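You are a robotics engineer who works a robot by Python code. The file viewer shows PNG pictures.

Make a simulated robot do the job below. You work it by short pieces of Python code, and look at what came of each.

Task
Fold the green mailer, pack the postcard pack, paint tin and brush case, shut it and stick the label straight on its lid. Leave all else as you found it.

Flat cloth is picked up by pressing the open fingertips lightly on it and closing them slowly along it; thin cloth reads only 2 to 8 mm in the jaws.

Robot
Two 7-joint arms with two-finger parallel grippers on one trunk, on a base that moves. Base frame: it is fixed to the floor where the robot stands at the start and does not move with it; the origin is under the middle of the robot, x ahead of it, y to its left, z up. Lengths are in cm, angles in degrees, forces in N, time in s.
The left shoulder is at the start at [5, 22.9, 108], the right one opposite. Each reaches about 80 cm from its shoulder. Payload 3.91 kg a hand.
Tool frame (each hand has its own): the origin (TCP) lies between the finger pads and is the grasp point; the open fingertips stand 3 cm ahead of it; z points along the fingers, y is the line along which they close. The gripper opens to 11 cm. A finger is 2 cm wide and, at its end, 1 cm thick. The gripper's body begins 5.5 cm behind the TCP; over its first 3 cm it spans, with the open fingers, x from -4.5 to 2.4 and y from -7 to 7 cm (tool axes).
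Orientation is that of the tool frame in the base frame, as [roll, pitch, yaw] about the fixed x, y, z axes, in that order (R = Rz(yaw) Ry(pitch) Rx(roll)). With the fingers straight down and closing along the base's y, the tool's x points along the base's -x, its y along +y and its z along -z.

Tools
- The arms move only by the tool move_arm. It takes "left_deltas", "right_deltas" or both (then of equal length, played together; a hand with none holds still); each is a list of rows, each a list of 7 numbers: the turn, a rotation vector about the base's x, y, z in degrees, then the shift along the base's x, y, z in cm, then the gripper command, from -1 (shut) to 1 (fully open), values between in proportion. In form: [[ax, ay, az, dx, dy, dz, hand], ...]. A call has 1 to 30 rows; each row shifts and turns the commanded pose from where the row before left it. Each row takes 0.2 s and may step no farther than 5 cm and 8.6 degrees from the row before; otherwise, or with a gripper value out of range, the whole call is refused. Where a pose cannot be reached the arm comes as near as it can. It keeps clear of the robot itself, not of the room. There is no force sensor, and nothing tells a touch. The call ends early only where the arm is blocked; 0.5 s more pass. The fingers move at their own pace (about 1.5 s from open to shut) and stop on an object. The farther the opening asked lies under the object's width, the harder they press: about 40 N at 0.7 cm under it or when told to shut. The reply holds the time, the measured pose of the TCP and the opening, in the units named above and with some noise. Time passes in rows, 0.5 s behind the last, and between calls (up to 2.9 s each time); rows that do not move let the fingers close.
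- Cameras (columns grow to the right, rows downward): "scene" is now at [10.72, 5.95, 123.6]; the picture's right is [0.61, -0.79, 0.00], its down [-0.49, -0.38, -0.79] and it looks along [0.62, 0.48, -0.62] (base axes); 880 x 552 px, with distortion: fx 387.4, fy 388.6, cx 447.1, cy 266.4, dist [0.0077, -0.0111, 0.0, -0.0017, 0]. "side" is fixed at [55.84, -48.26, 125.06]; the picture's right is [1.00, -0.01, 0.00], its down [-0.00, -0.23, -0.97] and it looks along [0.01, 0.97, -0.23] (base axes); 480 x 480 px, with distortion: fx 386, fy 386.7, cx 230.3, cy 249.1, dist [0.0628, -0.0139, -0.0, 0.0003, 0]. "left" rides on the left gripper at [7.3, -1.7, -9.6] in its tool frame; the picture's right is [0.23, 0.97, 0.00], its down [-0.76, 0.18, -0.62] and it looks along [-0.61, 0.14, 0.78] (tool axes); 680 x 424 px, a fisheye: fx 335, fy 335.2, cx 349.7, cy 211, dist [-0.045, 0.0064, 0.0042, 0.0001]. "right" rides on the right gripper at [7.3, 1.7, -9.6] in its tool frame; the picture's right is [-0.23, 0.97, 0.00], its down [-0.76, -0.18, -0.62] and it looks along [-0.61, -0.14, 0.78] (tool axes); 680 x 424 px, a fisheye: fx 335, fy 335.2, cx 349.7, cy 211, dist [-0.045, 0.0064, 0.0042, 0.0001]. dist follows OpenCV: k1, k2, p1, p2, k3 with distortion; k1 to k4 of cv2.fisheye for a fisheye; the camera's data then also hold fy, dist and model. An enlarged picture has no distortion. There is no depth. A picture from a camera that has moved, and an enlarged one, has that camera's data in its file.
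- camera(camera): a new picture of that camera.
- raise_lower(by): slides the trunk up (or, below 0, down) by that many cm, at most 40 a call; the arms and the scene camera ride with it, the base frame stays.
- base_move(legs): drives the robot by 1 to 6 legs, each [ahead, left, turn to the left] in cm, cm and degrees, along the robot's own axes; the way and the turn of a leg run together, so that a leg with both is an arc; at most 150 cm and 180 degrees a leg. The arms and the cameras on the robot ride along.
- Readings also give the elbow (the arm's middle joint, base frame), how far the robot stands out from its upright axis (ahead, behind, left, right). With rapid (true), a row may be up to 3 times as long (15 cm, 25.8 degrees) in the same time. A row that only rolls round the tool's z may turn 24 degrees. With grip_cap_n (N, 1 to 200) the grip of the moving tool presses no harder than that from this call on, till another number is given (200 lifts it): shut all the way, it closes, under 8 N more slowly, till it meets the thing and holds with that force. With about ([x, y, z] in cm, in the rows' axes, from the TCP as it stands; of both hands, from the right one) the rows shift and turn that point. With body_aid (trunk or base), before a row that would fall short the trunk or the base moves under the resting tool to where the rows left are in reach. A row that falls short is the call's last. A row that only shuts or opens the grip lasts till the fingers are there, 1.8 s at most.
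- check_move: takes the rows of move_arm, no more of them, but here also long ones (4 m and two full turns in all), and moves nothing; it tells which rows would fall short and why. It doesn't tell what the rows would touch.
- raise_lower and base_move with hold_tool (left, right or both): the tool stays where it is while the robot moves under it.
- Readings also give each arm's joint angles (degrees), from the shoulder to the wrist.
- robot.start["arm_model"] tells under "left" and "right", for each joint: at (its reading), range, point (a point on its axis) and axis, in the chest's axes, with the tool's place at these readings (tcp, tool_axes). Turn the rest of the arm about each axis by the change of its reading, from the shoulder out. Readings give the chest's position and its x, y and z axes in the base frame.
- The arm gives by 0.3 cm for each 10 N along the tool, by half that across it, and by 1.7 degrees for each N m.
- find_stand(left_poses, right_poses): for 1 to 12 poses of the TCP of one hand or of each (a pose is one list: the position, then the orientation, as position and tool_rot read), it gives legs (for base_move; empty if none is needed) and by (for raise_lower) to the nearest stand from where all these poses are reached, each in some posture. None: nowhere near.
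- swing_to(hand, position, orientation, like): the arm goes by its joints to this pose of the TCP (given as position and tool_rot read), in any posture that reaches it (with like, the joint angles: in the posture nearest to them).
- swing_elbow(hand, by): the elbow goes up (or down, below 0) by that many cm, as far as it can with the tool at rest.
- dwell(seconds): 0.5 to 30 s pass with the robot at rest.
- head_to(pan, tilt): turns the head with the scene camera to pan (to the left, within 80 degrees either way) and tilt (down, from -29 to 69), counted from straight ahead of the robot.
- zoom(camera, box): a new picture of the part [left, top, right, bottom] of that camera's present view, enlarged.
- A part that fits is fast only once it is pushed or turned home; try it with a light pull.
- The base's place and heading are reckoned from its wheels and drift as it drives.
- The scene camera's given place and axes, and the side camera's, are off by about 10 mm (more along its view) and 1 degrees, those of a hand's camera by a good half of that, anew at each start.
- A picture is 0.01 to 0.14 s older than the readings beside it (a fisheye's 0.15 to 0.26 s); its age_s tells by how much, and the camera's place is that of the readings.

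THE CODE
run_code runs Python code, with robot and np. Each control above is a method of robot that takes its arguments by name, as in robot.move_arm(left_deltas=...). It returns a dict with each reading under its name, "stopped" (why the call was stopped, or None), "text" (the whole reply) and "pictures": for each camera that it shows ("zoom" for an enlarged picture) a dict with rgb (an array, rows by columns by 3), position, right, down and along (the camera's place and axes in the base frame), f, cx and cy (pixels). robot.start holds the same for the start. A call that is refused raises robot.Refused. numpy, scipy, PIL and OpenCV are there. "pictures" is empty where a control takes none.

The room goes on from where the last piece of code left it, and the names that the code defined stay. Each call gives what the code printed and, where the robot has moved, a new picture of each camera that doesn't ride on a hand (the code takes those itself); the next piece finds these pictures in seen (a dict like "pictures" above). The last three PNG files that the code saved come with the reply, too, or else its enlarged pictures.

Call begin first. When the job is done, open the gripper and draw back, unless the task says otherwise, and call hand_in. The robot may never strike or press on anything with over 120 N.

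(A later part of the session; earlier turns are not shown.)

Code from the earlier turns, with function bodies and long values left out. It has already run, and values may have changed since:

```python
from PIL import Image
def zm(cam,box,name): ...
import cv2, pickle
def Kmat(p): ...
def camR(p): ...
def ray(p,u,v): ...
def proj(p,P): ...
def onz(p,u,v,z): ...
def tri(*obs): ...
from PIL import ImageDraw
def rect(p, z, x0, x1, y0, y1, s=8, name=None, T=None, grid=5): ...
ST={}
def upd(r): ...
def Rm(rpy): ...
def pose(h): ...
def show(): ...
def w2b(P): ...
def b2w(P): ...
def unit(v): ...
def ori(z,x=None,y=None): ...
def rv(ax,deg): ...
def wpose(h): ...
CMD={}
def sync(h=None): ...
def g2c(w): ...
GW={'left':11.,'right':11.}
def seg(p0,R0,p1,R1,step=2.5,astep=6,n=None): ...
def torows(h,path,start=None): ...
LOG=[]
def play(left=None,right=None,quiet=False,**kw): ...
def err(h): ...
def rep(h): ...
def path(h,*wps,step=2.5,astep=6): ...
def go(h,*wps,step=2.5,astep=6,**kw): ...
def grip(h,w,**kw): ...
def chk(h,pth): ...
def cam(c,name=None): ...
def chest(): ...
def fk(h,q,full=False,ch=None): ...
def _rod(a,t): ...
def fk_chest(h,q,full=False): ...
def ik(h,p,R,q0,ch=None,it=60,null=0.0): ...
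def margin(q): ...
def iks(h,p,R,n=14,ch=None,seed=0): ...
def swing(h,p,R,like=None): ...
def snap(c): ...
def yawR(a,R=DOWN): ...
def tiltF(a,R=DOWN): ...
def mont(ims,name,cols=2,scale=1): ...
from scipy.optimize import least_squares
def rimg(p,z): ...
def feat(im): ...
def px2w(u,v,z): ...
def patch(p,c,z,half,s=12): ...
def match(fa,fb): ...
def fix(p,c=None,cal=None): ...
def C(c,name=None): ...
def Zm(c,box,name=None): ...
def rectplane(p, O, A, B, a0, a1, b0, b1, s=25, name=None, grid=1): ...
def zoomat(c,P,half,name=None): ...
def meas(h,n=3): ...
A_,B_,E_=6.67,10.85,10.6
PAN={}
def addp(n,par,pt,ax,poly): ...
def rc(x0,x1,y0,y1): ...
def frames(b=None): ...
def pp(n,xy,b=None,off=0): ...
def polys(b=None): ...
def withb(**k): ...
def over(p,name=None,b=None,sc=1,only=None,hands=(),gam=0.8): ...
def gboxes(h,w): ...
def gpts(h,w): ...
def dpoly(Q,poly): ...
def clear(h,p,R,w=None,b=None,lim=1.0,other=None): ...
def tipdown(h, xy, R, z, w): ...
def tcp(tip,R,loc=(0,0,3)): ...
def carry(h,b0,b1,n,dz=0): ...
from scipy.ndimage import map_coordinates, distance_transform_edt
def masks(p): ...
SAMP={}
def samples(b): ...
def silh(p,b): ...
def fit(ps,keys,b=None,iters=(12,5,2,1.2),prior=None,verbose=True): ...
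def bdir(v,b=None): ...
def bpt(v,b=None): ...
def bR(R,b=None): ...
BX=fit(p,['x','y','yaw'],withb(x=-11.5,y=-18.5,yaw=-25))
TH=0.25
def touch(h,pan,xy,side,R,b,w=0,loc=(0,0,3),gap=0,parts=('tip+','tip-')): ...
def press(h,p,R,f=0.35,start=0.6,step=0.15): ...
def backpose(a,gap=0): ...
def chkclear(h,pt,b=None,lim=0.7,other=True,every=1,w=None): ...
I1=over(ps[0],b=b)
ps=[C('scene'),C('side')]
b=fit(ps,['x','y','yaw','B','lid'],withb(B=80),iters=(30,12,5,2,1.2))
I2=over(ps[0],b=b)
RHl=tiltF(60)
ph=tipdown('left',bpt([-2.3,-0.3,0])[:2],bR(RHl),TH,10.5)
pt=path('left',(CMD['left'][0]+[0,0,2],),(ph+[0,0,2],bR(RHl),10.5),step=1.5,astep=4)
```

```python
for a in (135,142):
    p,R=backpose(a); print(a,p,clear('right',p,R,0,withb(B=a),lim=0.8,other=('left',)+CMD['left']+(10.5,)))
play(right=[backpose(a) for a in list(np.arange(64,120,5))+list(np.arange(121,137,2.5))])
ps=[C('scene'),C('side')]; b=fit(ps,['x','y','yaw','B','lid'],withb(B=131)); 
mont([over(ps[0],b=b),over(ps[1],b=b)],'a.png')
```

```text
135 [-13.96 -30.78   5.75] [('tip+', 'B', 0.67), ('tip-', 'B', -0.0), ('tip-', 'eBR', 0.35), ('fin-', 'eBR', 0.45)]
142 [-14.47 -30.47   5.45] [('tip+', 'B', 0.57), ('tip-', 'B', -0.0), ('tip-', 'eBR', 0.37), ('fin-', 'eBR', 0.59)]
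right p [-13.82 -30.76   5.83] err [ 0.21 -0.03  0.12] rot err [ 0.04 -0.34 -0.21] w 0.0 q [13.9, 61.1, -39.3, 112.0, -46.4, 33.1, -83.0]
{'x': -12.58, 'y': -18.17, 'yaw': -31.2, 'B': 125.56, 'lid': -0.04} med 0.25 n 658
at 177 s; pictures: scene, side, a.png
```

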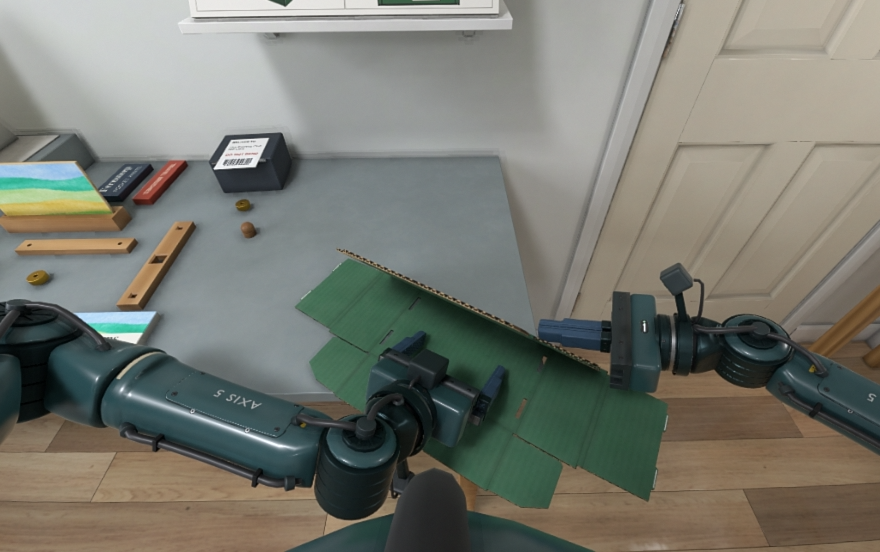

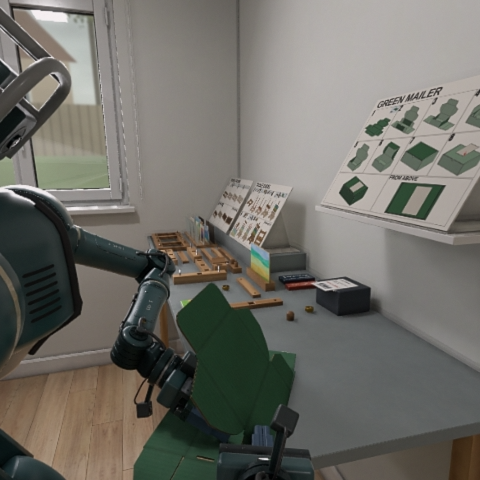

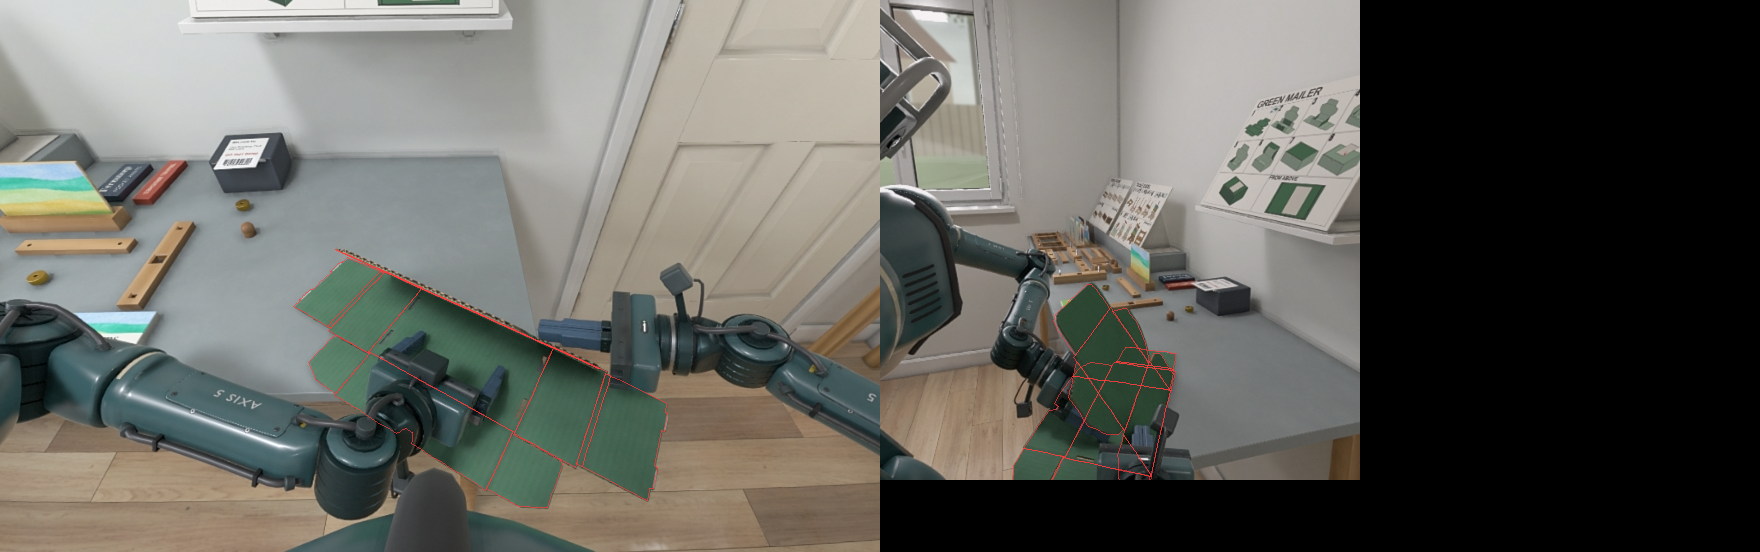

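```python
def look(keys,b=None,cams=('scene','side'),name='a.png',iters=(12,5,2,1.2),prior=None):
    ps=[C(c) for c in cams]; b=fit(ps,keys,b,iters=iters,prior=prior)
    if name: mont([over(p,b=b) for p in ps],name,cols=1 if len(ps)<2 else 2)
    return b
BX.update({k:b[k] for k in('x','y','yaw','B')})
a=BX['B']
for i in range(4):
    tgt=min(135,BX['B']+5)+3.5
    go('right',backpose(tgt),step=0.3,astep=2)
    b=look(['x','y','yaw','B'],withb(B=tgt-3.5),name=None); BX.update({k:b[k] for k in('x','y','yaw','B')})
    if BX['B']>133.5: break
play(right=[backpose(a) for a in np.arange(134,74,-4)])
robot.dwell(seconds=1)
b=look(['x','y','yaw','B','lid'],withb(B=89))
```

```text
right p [-14.84 -30.53   5.93] err [0.1  0.09 0.15] rot err [ 0.01 -0.22 -0.08] w 0.0 q [10.2, 62.5, -38.0, 115.4, -45.8, 28.5, -83.9]
{'x': -12.96, 'y': -18.15, 'yaw': -33.35, 'B': 125.99} med 0.37 n 479
right p [-15.66 -30.42   5.99] err [0.16 0.06 0.22] rot err [-0.   -0.27  0.08] w 0.0 q [8.2, 63.9, -38.0, 118.2, -46.2, 24.5, -83.5]
{'x': -13.19, 'y': -18.09, 'yaw': -34.55, 'B': 128.41} med 0.29 n 400
right p [-16.41 -30.2    5.76] err [0.07 0.03 0.08] rot err [ 0.16 -0.25  0.07] w 0.0 q [7.0, 64.8, -38.6, 120.2, -47.0, 21.5, -82.9]
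{'x': -13.37, 'y': -18.07, 'yaw': -35.52, 'B': 132.07} med 0.28 n 374
right p [-16.88 -30.01   5.71] err [0.08 0.06 0.1 ] rot err [ 0.39 -0.22  0.11] w 0.0 q [6.6, 65.7, -39.4, 121.7, -47.8, 19.1, -82.0]
{'x': -13.53, 'y': -18.04, 'yaw': -36.3, 'B': 134.28} med 0.28 n 369
right p [-12.92 -33.16   5.08] err [ 0.11  0.09 -0.09] rot err [-0.04 -0.09  0.1 ] w 0.0 q [-2.0, 50.7, -23.6, 104.8, -29.5, 38.8, -96.5]
{'x': -13.61, 'y': -18.02, 'yaw': -36.43, 'B': 101.36, 'lid': 1.2} med 0.33 n 347
at 185 s; pictures: scene, side, a.png
```

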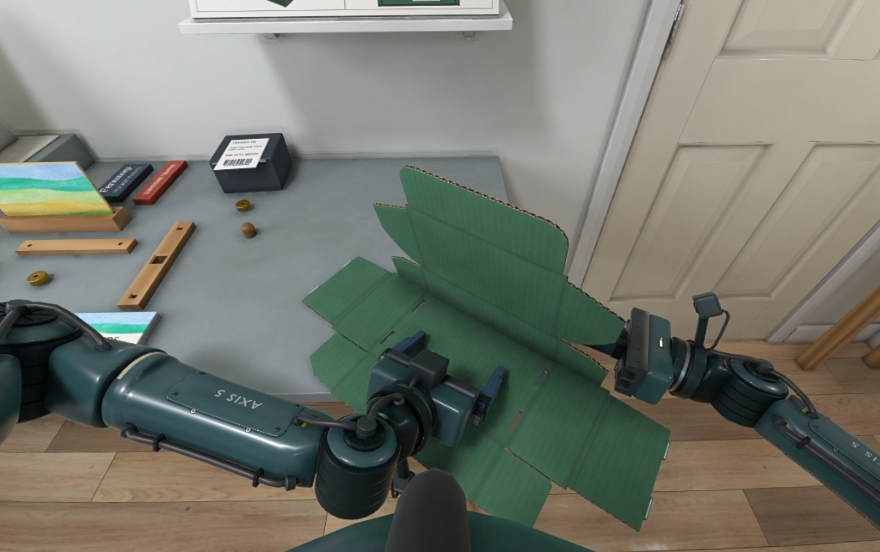

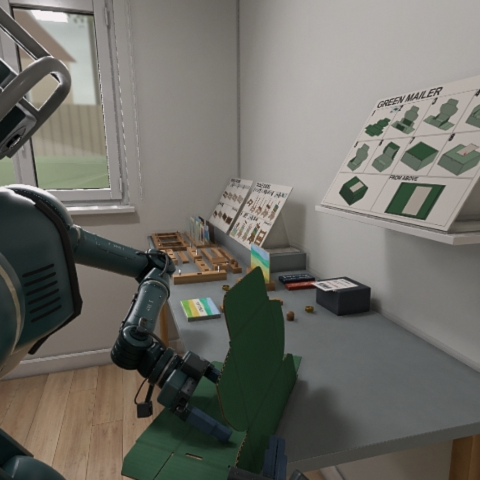

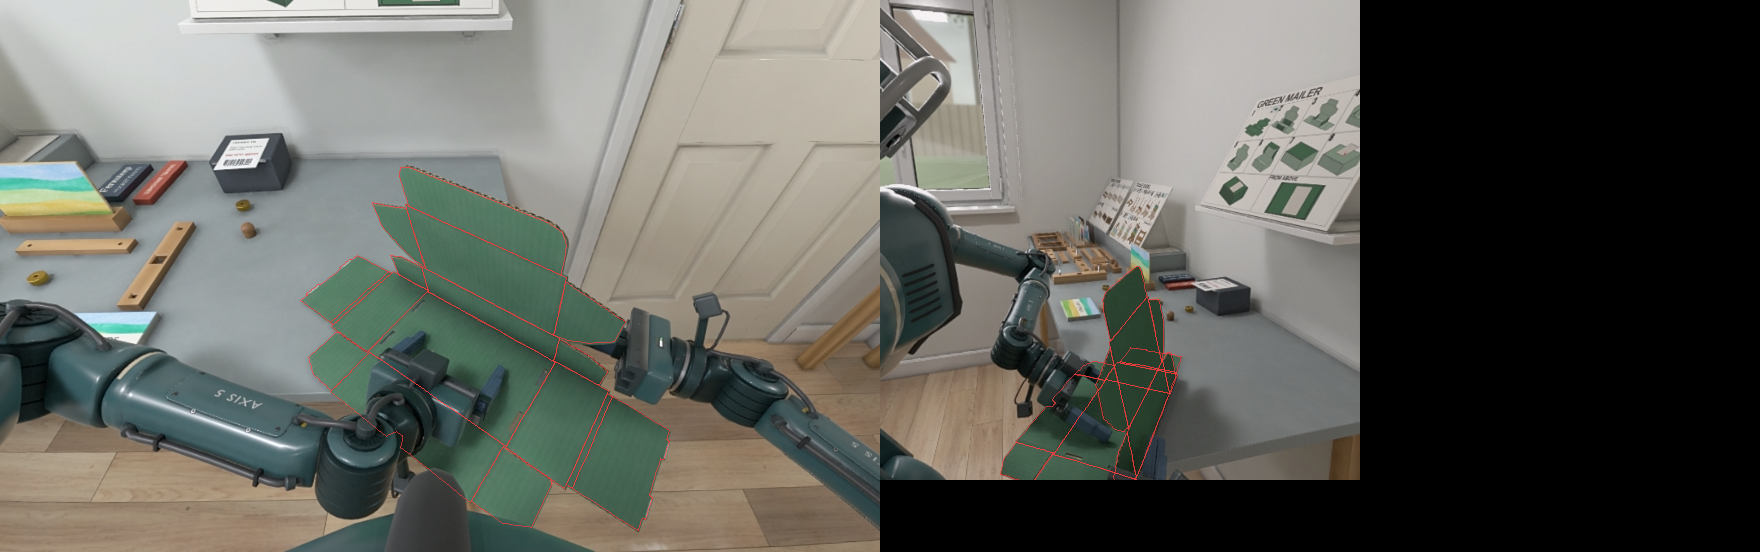

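```python
BX.update({k:b[k] for k in('x','y','yaw','B','lid')})
for s_ in (3,10,20):
    upd(robot.dwell(seconds=s_)); b=look(['x','y','yaw','B','lid'],name=None)
```

```text
{'x': -13.61, 'y': -18.02, 'yaw': -36.43, 'B': 101.75, 'lid': 0.63} med 0.31 n 346
{'x': -13.62, 'y': -18.02, 'yaw': -36.43, 'B': 101.31, 'lid': 1.21} med 0.33 n 352
{'x': -13.6, 'y': -18.02, 'yaw': -36.44, 'B': 101.99, 'lid': 0.26} med 0.33 n 342
at 218 s; pictures: scene, side
```

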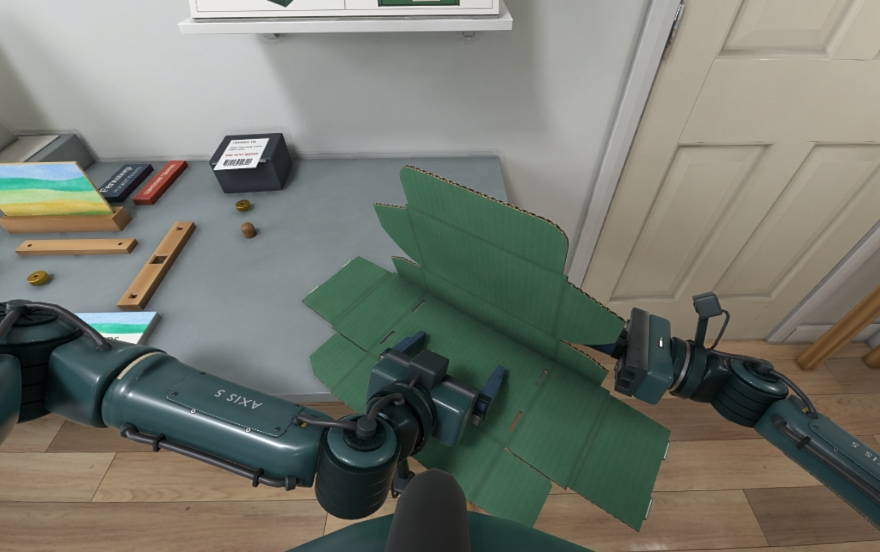

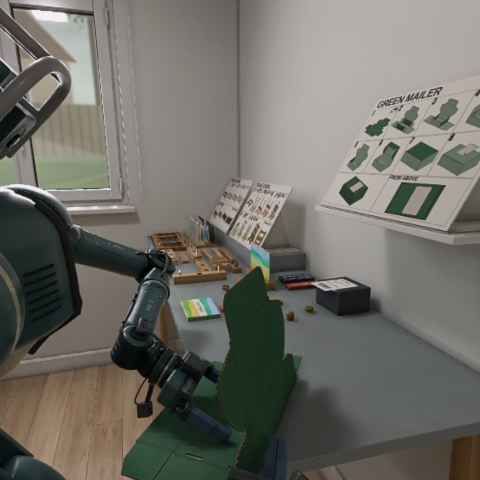

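```python
BX.update(B=101.5,lid=0.5)
def backin(a,gap=0):
    b=withb(B=a); R=bR(ori([0.2,1,-0.2],x=[0,0,1]))
    return touch('right','B',(A_+5.5,-9.0),1,R,b,gap=gap),R
p,R=CMD['right']; zt=R.apply([0,0,1]); p1,R1=backin(101.5,gap=1.0); z1=R1.apply([0,0,1])
pt=path('right',(p-10.5*zt+[0,0,1],),(p1-10.5*z1,R1),(p1,),step=2)
chkclear('right',pt)
```

```text
clear: {} | every row is in reach
at 218 s; pictures: scene, side
```

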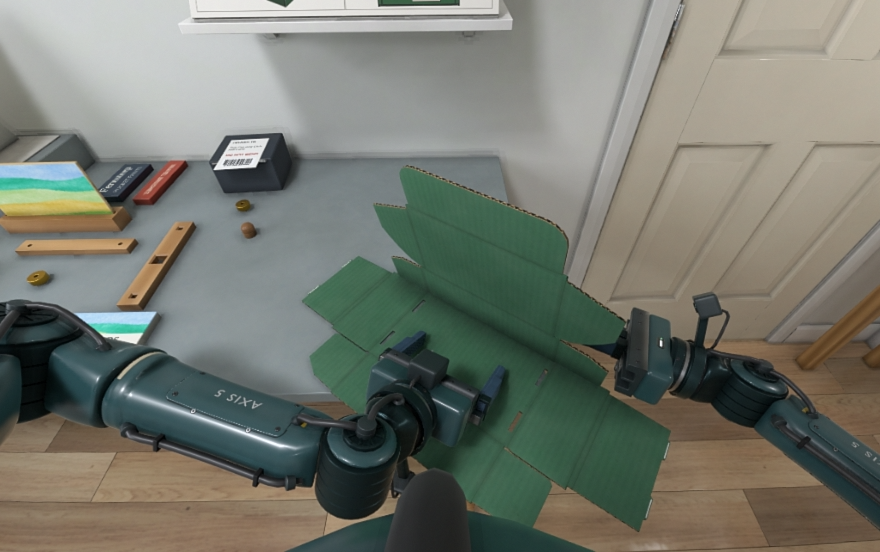

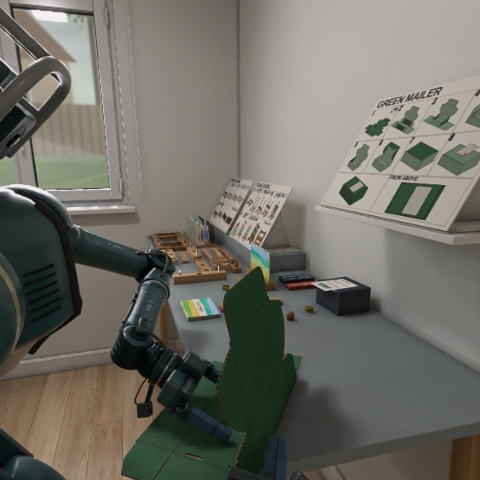

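```python
play(right=pt)
for tgt in (85,75,65):
    go('right',backin(tgt),step=0.4,quiet=True)
    b=look(['x','y','yaw','B'],withb(B=tgt),name=None)
    go('right',backin(108),step=0.6,quiet=True)
    b=look(['x','y','yaw','B'],withb(B=96))
    BX.update({k:b[k] for k in('x','y','yaw','B')})
    if b['B']<93: break
```

```text
right p [-18.57 -29.01   5.72] err [-0.1   0.19  0.09] rot err [ 0.09 -0.18  0.04] w 0.0 q [-11.8, 58.5, -33.0, 133.2, -27.2, -11.1, -115.1]
{'x': -13.61, 'y': -18.03, 'yaw': -36.39, 'B': 84.63} med 0.31 n 344
{'x': -13.6, 'y': -18.02, 'yaw': -36.4, 'B': 87.86} med 0.34 n 345
at 225 s; pictures: scene, side, a.png
```

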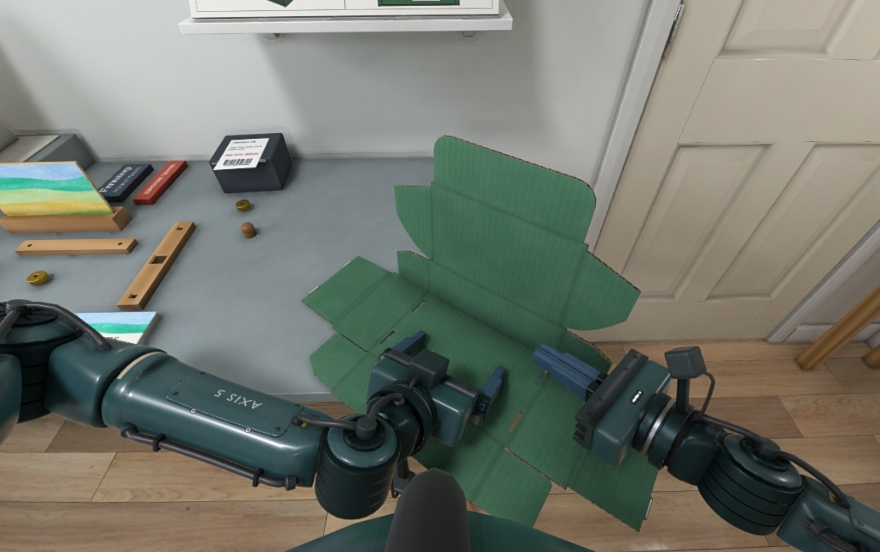

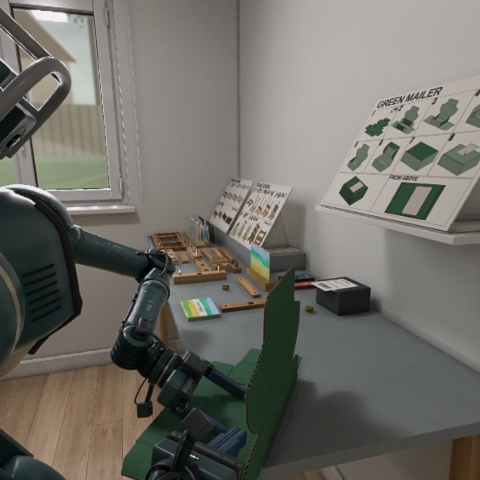

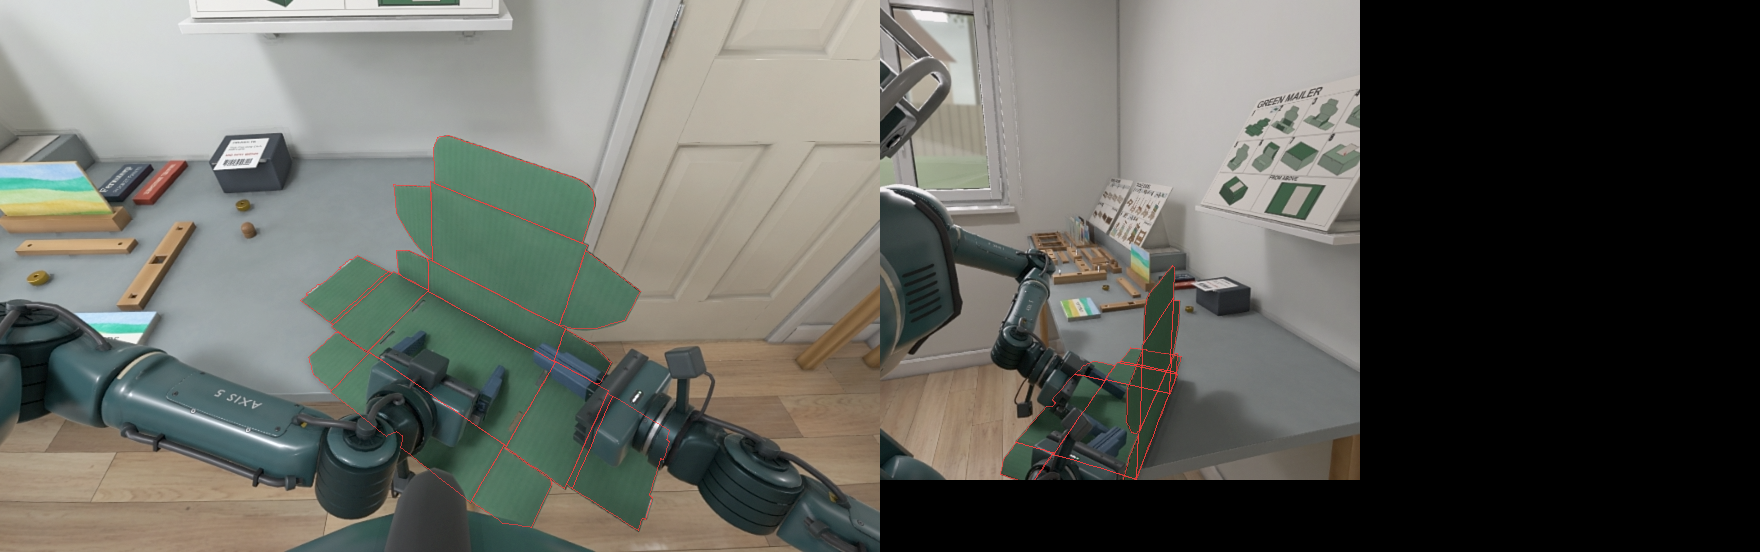

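```python
Rl=ori([0.1,1,0],x=[1,0,0]); Rp=bR(Rl); pg=bpt([0,-22.6,0.2]); zt=Rp.apply([0,0,1])
p,R=CMD['right']
pt=path('right',(p-19*R.apply([0,0,1])+[0,0,1],),(pg-9*zt+[0,0,4],Rp,4),(pg-9*zt,),(pg,),step=2.5)
chkclear('right',pt)
```

```text
clear: {} | every row is in reach
at 225 s; pictures: scene, side
```

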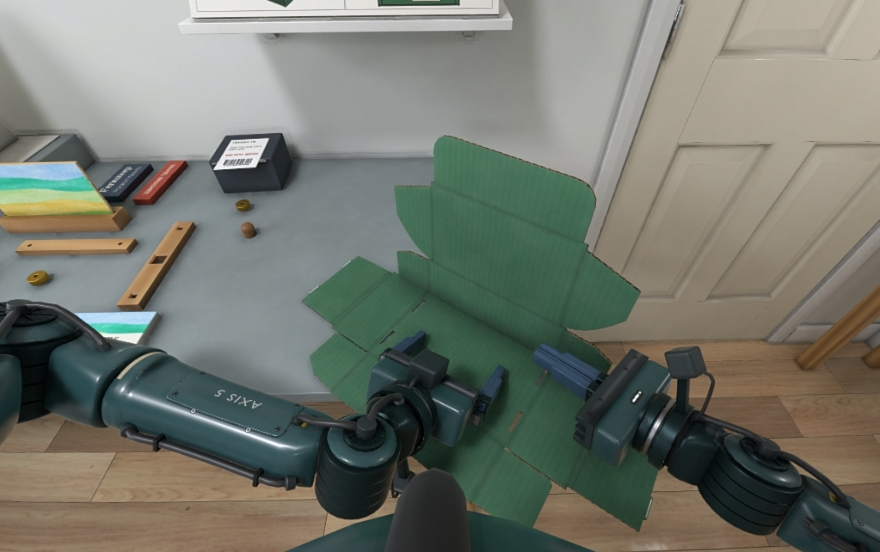

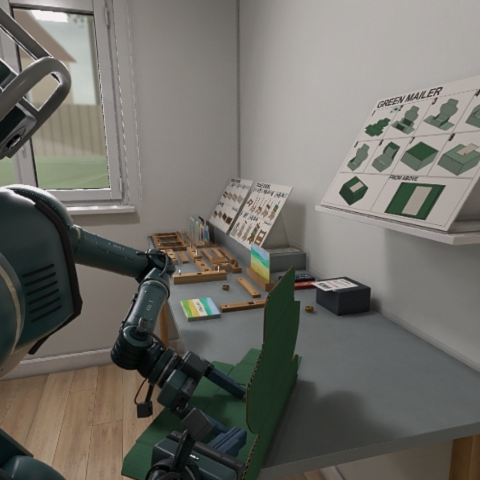

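```python
play(right=pt)
grip('right',0,grip_cap_n=20)
p,R=CMD['left']
go('left',(p+[0,0,2],),step=1.5)
go('left',([-22,2,12],yawR(-20,tiltF(35))),step=3)
pt=carry('right',(BX['x'],BX['y'],BX['yaw']),(-10.5,-16,0),25)
print(chk('right',pt))
play(right=pt)
BX=look(['x','y','yaw','B','lid'],withb(x=-10.5,y=-16,yaw=0))
```

```text
right p [-27.   -35.94   0.24] err [0.01 0.27 0.04] rot err [ 0.22 -0.2  -0.09] w 3.99 q [-43.6, 15.1, 13.7, 118.4, -59.4, 53.6, -15.9]
right p [-26.88 -36.28   0.12] err [ 0.14 -0.07 -0.08] rot err [ 0.15 -0.13 -0.09] w 0.22 q [-43.6, 15.3, 13.8, 118.5, -59.4, 53.5, -15.7]
left p [-16.3  -16.56   3.8 ] err [-0.19 -0.13 -0.22] rot err [ 0.01  0.22 -0.02] w 10.5 q [64.1, 28.5, -107.4, 128.4, -7.3, -75.5, 90.4]
left p [-18.81  -8.29   7.35] err [  3.19 -10.29  -4.65] rot err [ -5.74 -12.35  -4.78] w 10.5 q [72.3, 43.8, -105.0, 143.9, 11.6, -77.7, 86.7]
every row is in reach
right p [-10.29 -38.51   0.26] err [0.21 0.09 0.06] rot err [ 0.2  -0.02  0.11] w 0.24 q [12.7, 32.1, -9.0, 71.3, -55.9, 87.3, -7.8]
{'x': -10.39, 'y': -16.0, 'yaw': 0.22, 'B': 89.9, 'lid': -0.31} med 0.32 n 389
at 241 s; pictures: scene, side, a.png
```

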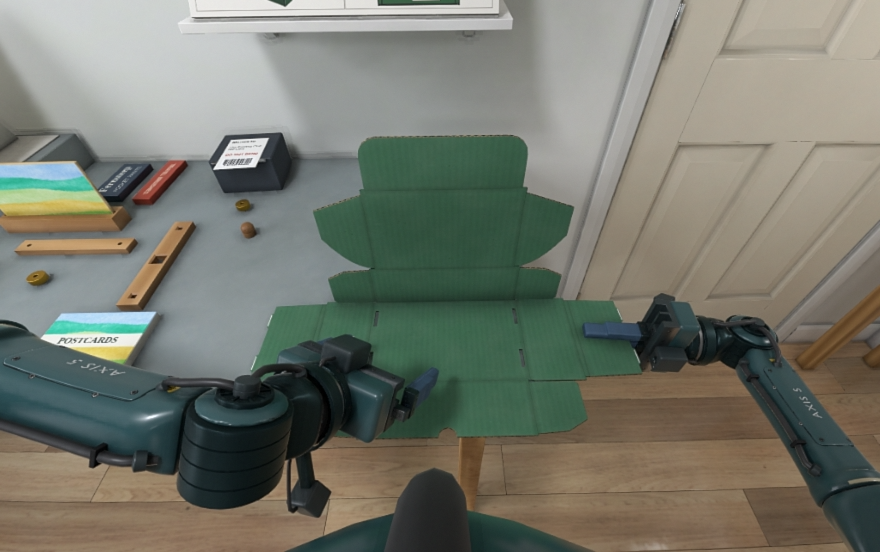

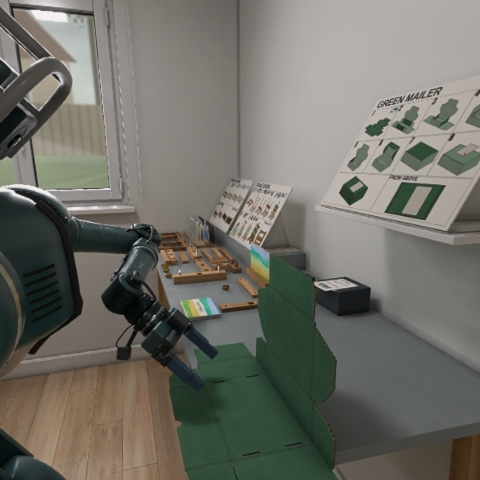

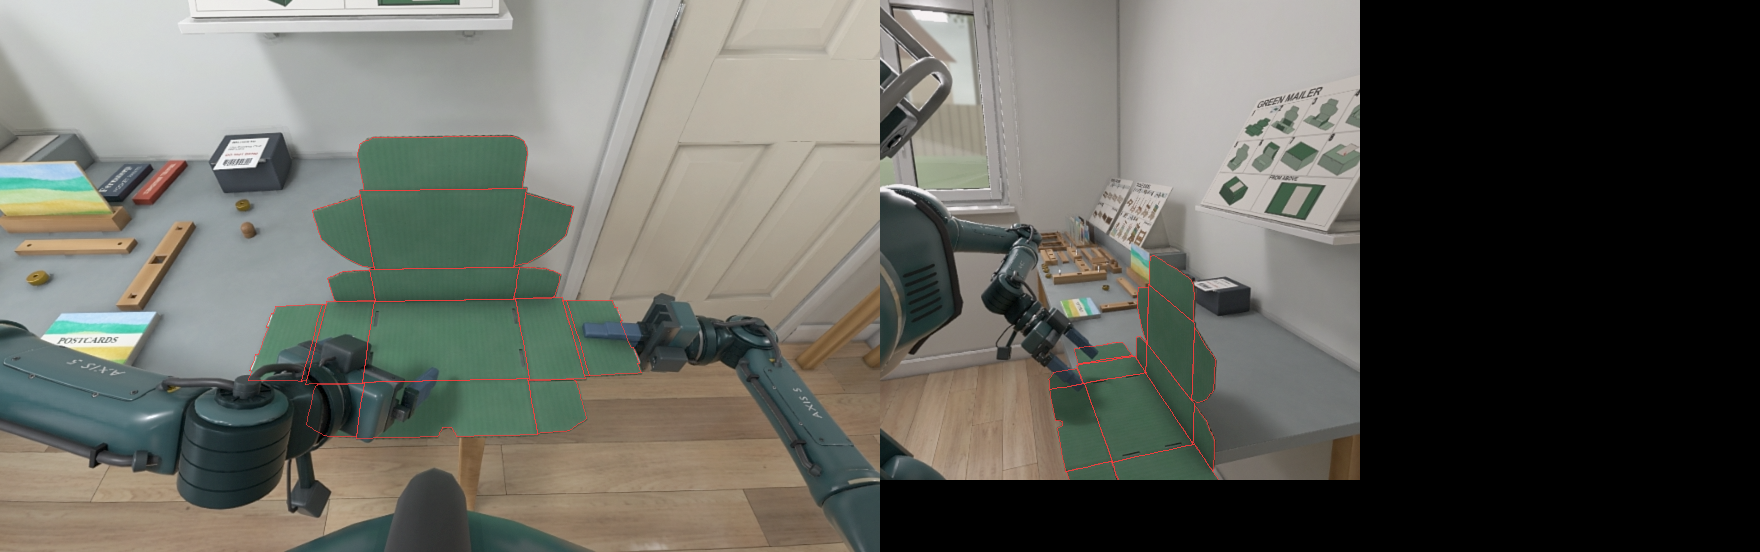

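```python
print([l for t in LOG[-3:] for l in t.split('\n') if 'reach' in l])
def play(left=None,right=None,quiet=False,**kw):
    paths={h:list(p) for h,p in(('left',left),('right',right)) if p}
    n=max(len(p) for p in paths.values())
    for h,p in paths.items(): p+= [p[-1]]*(n-len(p))
    for i in range(0,n,30):
        a={}; ws={}
        for h,p in paths.items(): a[h+'_deltas'],ws[h]=torows(h,p[i:i+30])
        r=upd(robot.move_arm(**a,**kw)); LOG.append(r['text'])
        for h,p in paths.items():
            e=p[i:i+30][-1]; CMD[h]=(np.array(e[0],float),e[1]); GW[h]=ws[h]
        short=[l for l in r['text'].split('\n') if 'out of reach' in l or 'short' in l]
        if r['stopped'] or short:
            print('STOPPED',r['stopped'],short)
            for h in paths: rep(h); sync(h)
            raise RuntimeError('stopped')
    if not quiet:
        for h in paths: rep(h)
    return r
sync('left')
BX.update(B=89.5,lid=0)
RHl=tiltF(7)
ph=tipdown('left',bpt([2.0,0,0])[:2],bR(RHl),TH,9)
print(clear('left',ph,bR(RHl),9,withb(F=135),lim=2))
pt=path('left',([-15,-12,9],yawR(-10,tiltF(20)),9),(ph+[-1,0,3],bR(RHl)),(ph+[0,0,1.5],),step=2)
chkclear('left',pt)
play(left=pt)
press('left',ph,bR(RHl),f=0.5)
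```

```text
['left hand out of reach, approached as far as the arm can: row 4 (row 4: joint 4 at its end (1 is at the shoulder); short by 2.8 cm and 3.0 degrees)']
[('tip+', 'base', 0.0), ('tip+', 'table', 0.25), ('tip-', 'base', 0.0), ('tip-', 'table', 0.25), ('box', 'lid', 0.22)]
clear: {('box', 'lid'): (0.23, 10)} | every row is in reach
left p [ -7.56 -15.98   5.  ] err [0.2  0.01 0.15] rot err [-0.2  -0.3  -0.04] w 8.99 q [76.7, 14.0, -87.2, 89.6, 70.2, -87.5, 76.0]
pressed at -0.45 give 0.56
left p [ -7.69 -16.12   3.46] err [ 0.07 -0.13  0.56] rot err [ 0.1 -0.3  0.1] w 8.99 q [75.3, 13.7, -88.0, 89.1, 68.6, -86.4, 76.1]
at 247 s; pictures: scene, side
```

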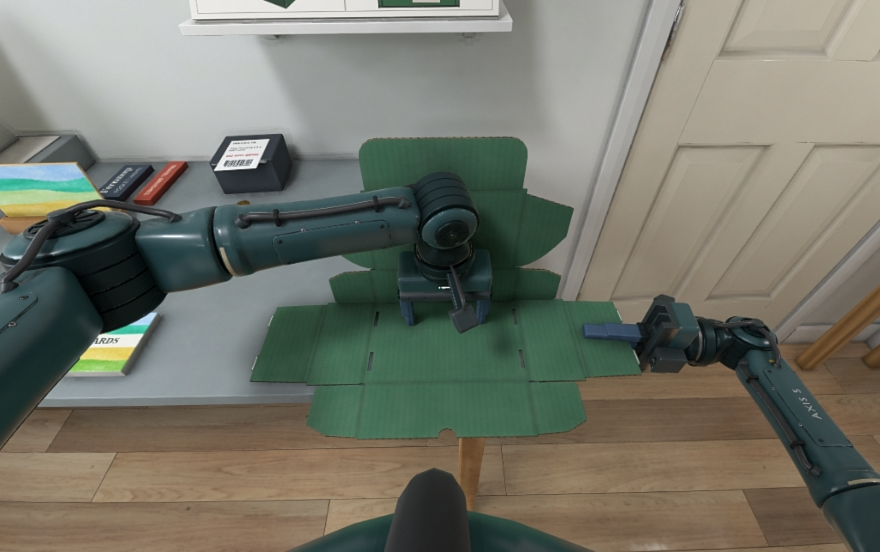

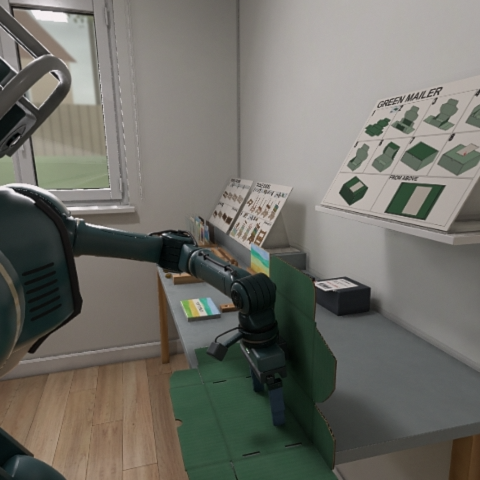

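```python
grip('right',3.5)
p,R=CMD['right']; go('right',(p-7*R.apply([0,0,1]),),step=2)
def frontpose(a,gap=0):
    b=withb(F=a); el=np.radians(np.interp(a,[0,60,130],[5,-5,-18]))
    R=bR(ori([np.cos(el)*.74,np.cos(el)*.67,np.sin(el)],x=[0,0,1]))
    return touch('right','F',(-A_-5.4,-1.9),-1,R,b,gap=gap),R
for a in (0,15,30,60,90,110,135):
    p,R=frontpose(a); print(a,p,clear('right',p,R,0,withb(F=a),lim=0.8,other=('left',)+CMD['left']+(9,)))
p0,R0=frontpose(0,gap=0.8); zt=R0.apply([0,0,1])
for o in iks('right',p0,R0)[:5]: print('  ',round(o[0]),o[1].round(),o[2].round())
pt=path('right',([-24,-42,-2],bR(ori([0.3,1,0],x=[0.5,0,1])),0),([-29.5,-27,-2],R0),(p0,),step=2.5)
chkclear('right',pt)
```

```text
right p [-10.48 -38.42   0.18] err [ 0.02  0.18 -0.02] rot err [ 0.19 -0.12 -0.09] w 3.46 q [12.5, 32.1, -9.0, 71.3, -56.0, 87.2, -8.0]
right p [-11.31 -45.44   0.1 ] err [-0.11  0.12 -0.1 ] rot err [ 0.19 -0.12 -0.09] w 3.46 q [14.0, 36.8, -5.8, 62.6, -53.2, 96.4, -11.4]
0 [-24.66 -19.96  -1.26] [('tip+', 'F', 0.0), ('fin+', 'F', 0.16), ('tip-', 'F', 0.0), ('fin-', 'F', 0.53)]
15 [-24.8  -19.97   0.18] [('tip+', 'F', 0.0), ('fin+', 'F', 0.52), ('tip-', 'F', 0.17)]
30 [-24.61 -19.97   1.68] [('tip+', 'F', 0.0), ('tip-', 'F', 0.34)]
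60 [-23.05 -19.95   4.43] [('tip+', 'F', -0.0), ('tip-', 'F', 0.58)]
90 [-20.16 -19.92   6.08] [('tip+', 'F', -0.0), ('tip-', 'F', 0.67)]
110 [-18.21 -19.88   6.25] [('tip+', 'F', -0.0), ('tip-', 'F', 0.63)]
135 [-16.12 -19.84   5.66] [('tip+', 'F', -0.0), ('tip-', 'F', 0.47)]
   31 [   9.   45.  -80.  113. -107.  -42.  -52.] [-46. -59.   8.]
   31 [  9.  45. -81. 113.  74.  42. 128.] [-46. -59.   8.]
   29 [ -36.    6.  -15.  113.  -61.   32. -126.] [-66. -41.   5.]
   26 [-37.   3. -13. 113. 115. -34.  57.] [-66. -40.   5.]
clear: {('tip+', 'iR'): (0.15, 1), ('tip-', 'iR'): (-0.11, 1)} | every row is in reach
at 249 s; pictures: scene, side
```

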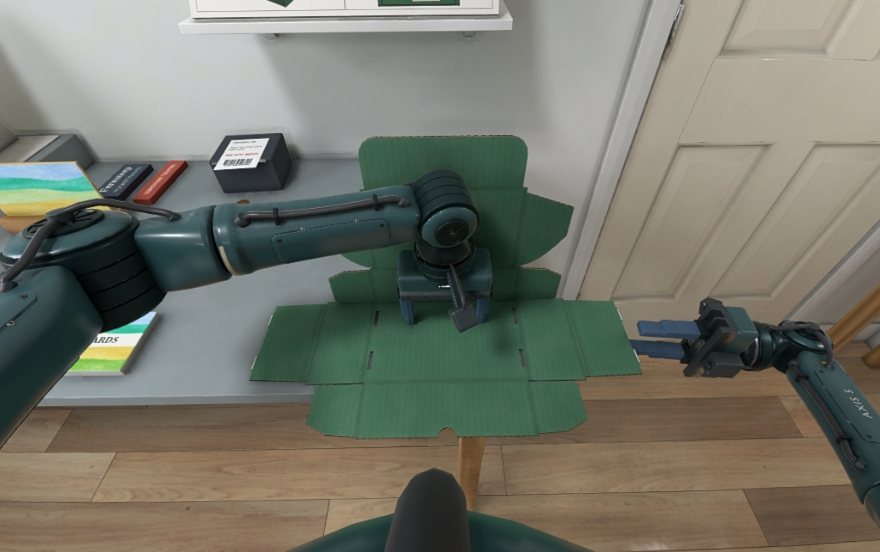

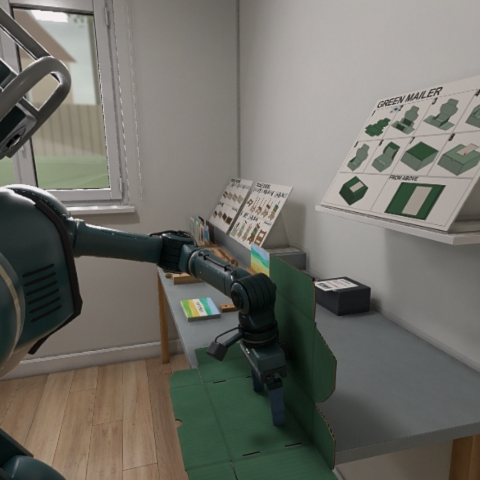

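```python
pt=path('right',([-23,-47,-1],bR(ori([0.2,1,0],x=[1,0,0.8])),0),([-29.5,-27,-2],R0),(p0,),step=2.5)
chkclear('right',pt)
play(right=pt)
pt=[frontpose(a) for a in list(np.arange(0,120,4))]
print(chk('right',pt))
play(right=pt)
b=look(['x','y','yaw','F'],withb(F=113))
```

```text
clear: {('tip+', 'iR'): (0.62, 0), ('tip-', 'iR'): (0.59, 0)} | every row is in reach
right p [-24.58 -19.86  -2.17] err [ 0.08  0.11 -0.11] rot err [-0.   -0.13  0.22] w 0.02 q [-29.9, 21.5, -28.9, 113.2, -21.9, 19.6, -156.6]
every row is in reach
right p [-18.07 -19.84   6.15] err [-0.38  0.03 -0.05] rot err [-0.18  0.48  0.3 ] w 0.02 q [2.9, 40.6, -47.5, 134.1, -3.9, -33.2, -146.1]
{'x': -9.96, 'y': -16.08, 'yaw': 0.8, 'F': 102.18} med 0.91 n 349
at 262 s; pictures: scene, side, a.png
```

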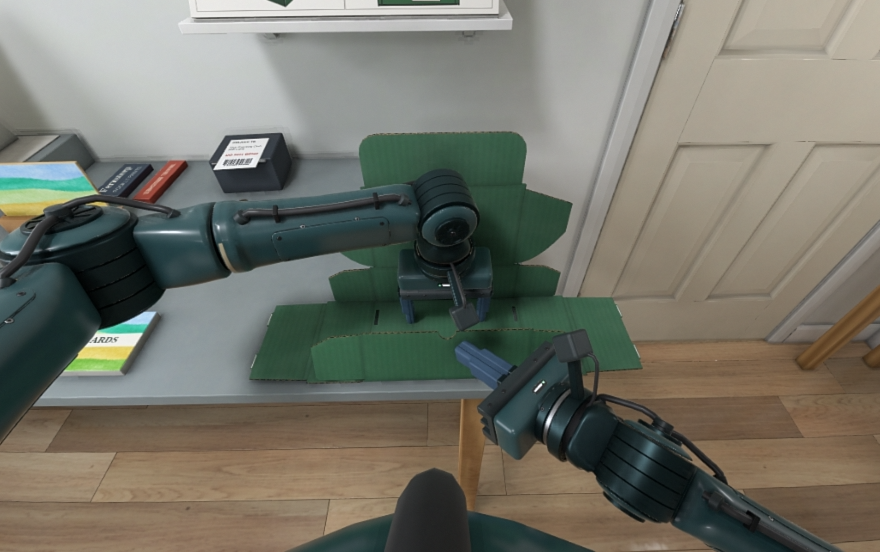

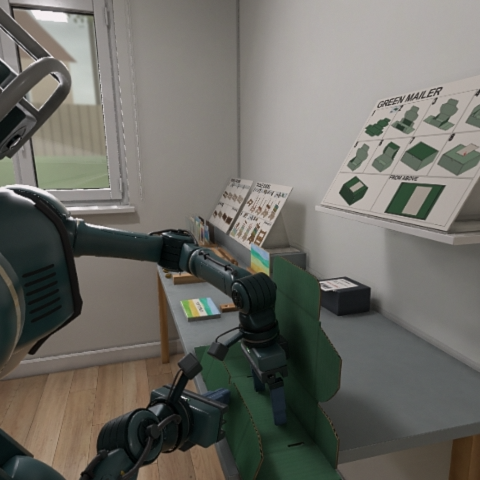

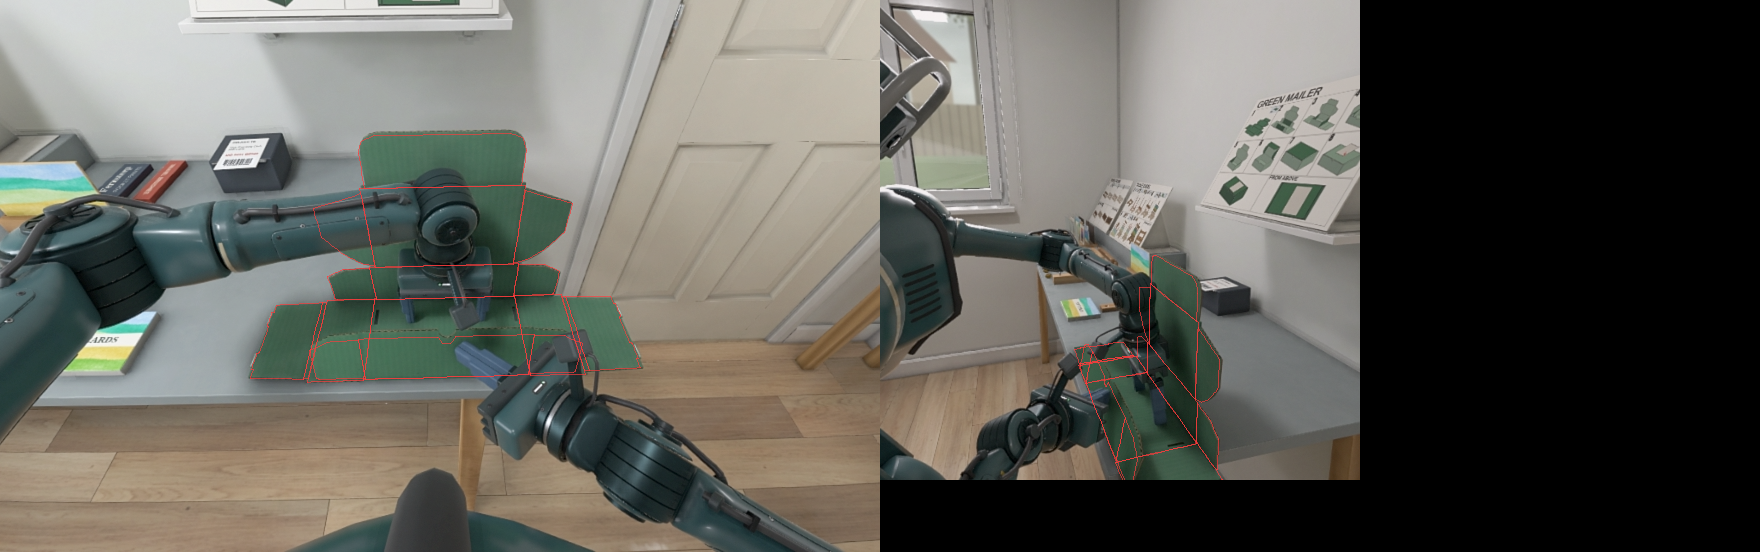

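```python
FREE={}
for n,(par,pt_,ax,poly) in PAN.items():
    S=SAMP[n]; fr_=np.ones(len(S),bool)
    hs=[(PAN[k][1],PAN[k][2],PAN[k][3]) for k in PAN if PAN[k][0]==n]
    if par: fr_&=np.linalg.norm(np.cross(S-pt_,ax),axis=1)>0.02
    for q,a_,pl in hs:
        on=pl[np.linalg.norm(np.cross(pl-q,a_),axis=1)<0.02]@a_
        fr_&=~((np.linalg.norm(np.cross(S-q,a_),axis=1)<0.02)&(S@a_>on.min()-.1)&(S@a_<on.max()+.1))
    FREE[n]=fr_
FREEA=np.concatenate([FREE[n] for n in PAN]); OWN=np.concatenate([[n]*len(SAMP[n]) for n in PAN])
def visible(p,P,b,hands=True):
    o=np.array(p['position']); T=frames(b); vis=np.ones(len(P),bool)
    for n in PAN:
        R,t=T[n]; O=(o-t)@R; Q=(P-t)@R; den=O[2]-Q[:,2]; s_=O[2]/np.where(abs(den)<1e-9,1e-9,den)
        L=np.linalg.norm(P-o,axis=1); c=(s_>0)&((1-s_)*L>0.35)
        if c.any():
            X=O+s_[c,None]*(Q[c]-O); X[:,2]=0; vis[np.where(c)[0][dpoly(X,PAN[n][3])+TH/2<1e-6]]=False
    if hands:
        for h in GW:
            hp,hR=p['hands'][h][:2]; M=hR.as_matrix(); O=(o-hp)@M; D=(P-o)@M; D[abs(D)<1e-9]=1e-9
            for gn,bx in gboxes(h,p['hands'][h][2]).items():
                if p['cam']==h and gn in('cam','stalk'): continue
                bx=np.array(bx)+[-.15,.15]; t0=(bx[:,0]-O)/D; t1=(bx[:,1]-O)/D
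                tn=np.minimum(t0,t1).max(1); tf=np.maximum(t0,t1).min(1); vis&=~((tn<tf)&(tn<0.995)&(tf>0))
    return vis
_fix0=fix
def stamp(p): p['hands']={h:wpose(h)+(ST[h+'_grip_width'],) for h in GW}; return p
def C(c,name=None):
    p=cam(c,name); p['cam']=c; return stamp(fix(p))
_Zm0=Zm
def Zm(c,box,name=None): return stamp(_Zm0(c,box,name))
def zbox(c,P=None,pad=12):
    p=C(c); P=np.concatenate(list(polys().values())) if P is None else np.array(P,float); uv=proj(p,P); H,W=p['rgb'].shape[:2]
    lo=np.maximum(uv.min(0)-pad,0); hi=np.minimum(uv.max(0)+pad,[W,H])
    return Zm(c,[lo[0],lo[1],hi[0],hi[1]])
def edgemap(p):
    f=cv2.GaussianBlur(p['rgb'].astype(np.float32),(0,0),0.6); r,g=f[...,0],f[...,1]; m=f.sum(2)/3+5
    gr=(g-r)/m; med=cv2.medianBlur((np.clip(gr,0,1)*255).astype(np.uint8),11)/255.; mm=cv2.medianBlur(np.clip(g,0,255).astype(np.uint8),11)
    e=((gr<0.55*med)|(g<0.68*mm))&(med>0.15)
    e=cv2.morphologyEx(e.astype(np.uint8),cv2.MORPH_CLOSE,np.ones((3,3),np.uint8))>0
    sd=distance_transform_edt(~e); return cv2.GaussianBlur(sd.astype(np.float32),(0,0),1.2)
def fit(ps,keys,b=None,iters=(12,5,2,1.2),prior=None,verbose=True,pts=()):
    b=dict(b or BX); b0=dict(b); ps=ps if isinstance(ps,list) else [ps]; ms=[masks(p) for p in ps]; es=[edgemap(p) for p in ps]
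    sig=np.array([(prior or {}).get(k,5 if k in('x','y','z') else 40) for k in keys],float)
    for sc in iters:
        sel=[]
        for p,(g,rob,sd),E in zip(ps,ms,es):
            m=silh(p,b); dt=distance_transform_edt(m); P=samples(b); uv=proj(p,P); H,W=m.shape
            ok=(uv[:,0]>4)&(uv[:,0]<W-5)&(uv[:,1]>4)&(uv[:,1]<H-5)&(((P-p['position'])@p['along'])>1)
            iu=np.clip(uv[:,0].round().astype(int),0,W-1); iv=np.clip(uv[:,1].round().astype(int),0,H-1)
            ok&=visible(p,P,b)&~rob[iv,iu]
            sel.append((ok&(dt[iv,iu]<2.3),ok&(dt[iv,iu]>=2.3)&FREEA&(E[iv,iu]<sc*2+2)))
        def res(x):
            bb=dict(b); bb.update(zip(keys,x)); P=samples(bb); o=[]
            for p,m,E,(s1,s2) in zip(ps,ms,es,sel):
                o.append(map_coordinates(m[2],proj(p,P[s1])[:,::-1].T,order=1,mode='nearest')); o.append(map_coordinates(E,proj(p,P[s2])[:,::-1].T,order=1,mode='nearest'))
            return np.concatenate(o+[(x-[b0[k] for k in keys])/sig])
        so=least_squares(res,[b[k] for k in keys],loss='cauchy',f_scale=sc,x_scale=[0.1 if k in('x','y','z') else 1 for k in keys],max_nfev=40)
        b.update(zip(keys,map(float,so.x)))
    if verbose: print({k:round(b[k],2) for k in keys},'med',round(float(np.median(np.abs(so.fun))),2),'n',len(so.fun))
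    return b
def over(p,name=None,b=None,sc=1,only=None,gam=0.75,hide=True):
    b=b or BX
    I=Image.fromarray((255*(p['rgb']/255.)**gam).astype(np.uint8))
    if sc!=1: I=I.resize((int(I.width*sc),int(I.height*sc)),Image.BICUBIC)
    d=ImageDraw.Draw(I,'RGBA'); L=[]
    for n,P in polys(b).items():
        if only is not None and n not in only: continue
        for i in range(len(P)):
            a,c=P[i],P[(i+1)%len(P)]; k=max(2,int(np.linalg.norm(c-a)/0.35)); L.append(a+np.linspace(0,1,k)[:,None]*(c-a))
    P=np.concatenate(L); ok=(((P-p['position'])@p['along'])>0.5)
    if hide: ok&=visible(p,P,b,'hands' in p)
    for u,v in (proj(p,P[ok])+.5)*sc-.5: d.rectangle([u-.4,v-.4,u+.6,v+.6],fill=(255,40,40,255))
    if name: I.save(name)
    return I
def fitpts(obs,keys,b=None):
    b=dict(b or BX)
    def res(x):
        bb=dict(b); bb.update(zip(keys,x)); return np.concatenate([proj(p,pp(n,xy,bb))[0]-uv for p,n,xy,uv in obs]+[(x-[b[k] for k in keys])/100])
    so=least_squares(res,[b[k] for k in keys]); b.update(zip(keys,map(float,so.x))); print({k:round(b[k],2) for k in keys},so.fun[:-len(keys)].round(1)); return b
def look(keys,b=None,cams=('scene','side'),name='a.png',iters=(12,5,2,1.2),prior=None,P=None):
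    global PS
    b=b or BX; P=np.concatenate(list(polys(b).values())) if P is None else P
    PS=[zbox(c,P) if c in('scene','side') else C(c) for c in cams]
    if keys: b=fit(PS,keys,b,iters=iters,prior=prior)
    if name:
        ims=[over(p,b=b) for p in PS]; mont(ims,name,cols=1 if len(ims)<2 else 2)
    return b
b=look(['x','y','yaw','F','B','lid'],dict(b,F=107),cams=('scene','side','left'))
```

```text
{'x': -10.21, 'y': -16.1, 'yaw': 0.78, 'F': 112.37, 'B': 89.2, 'lid': -0.65} med 0.74 n 471
at 262 s; pictures: a.png
```

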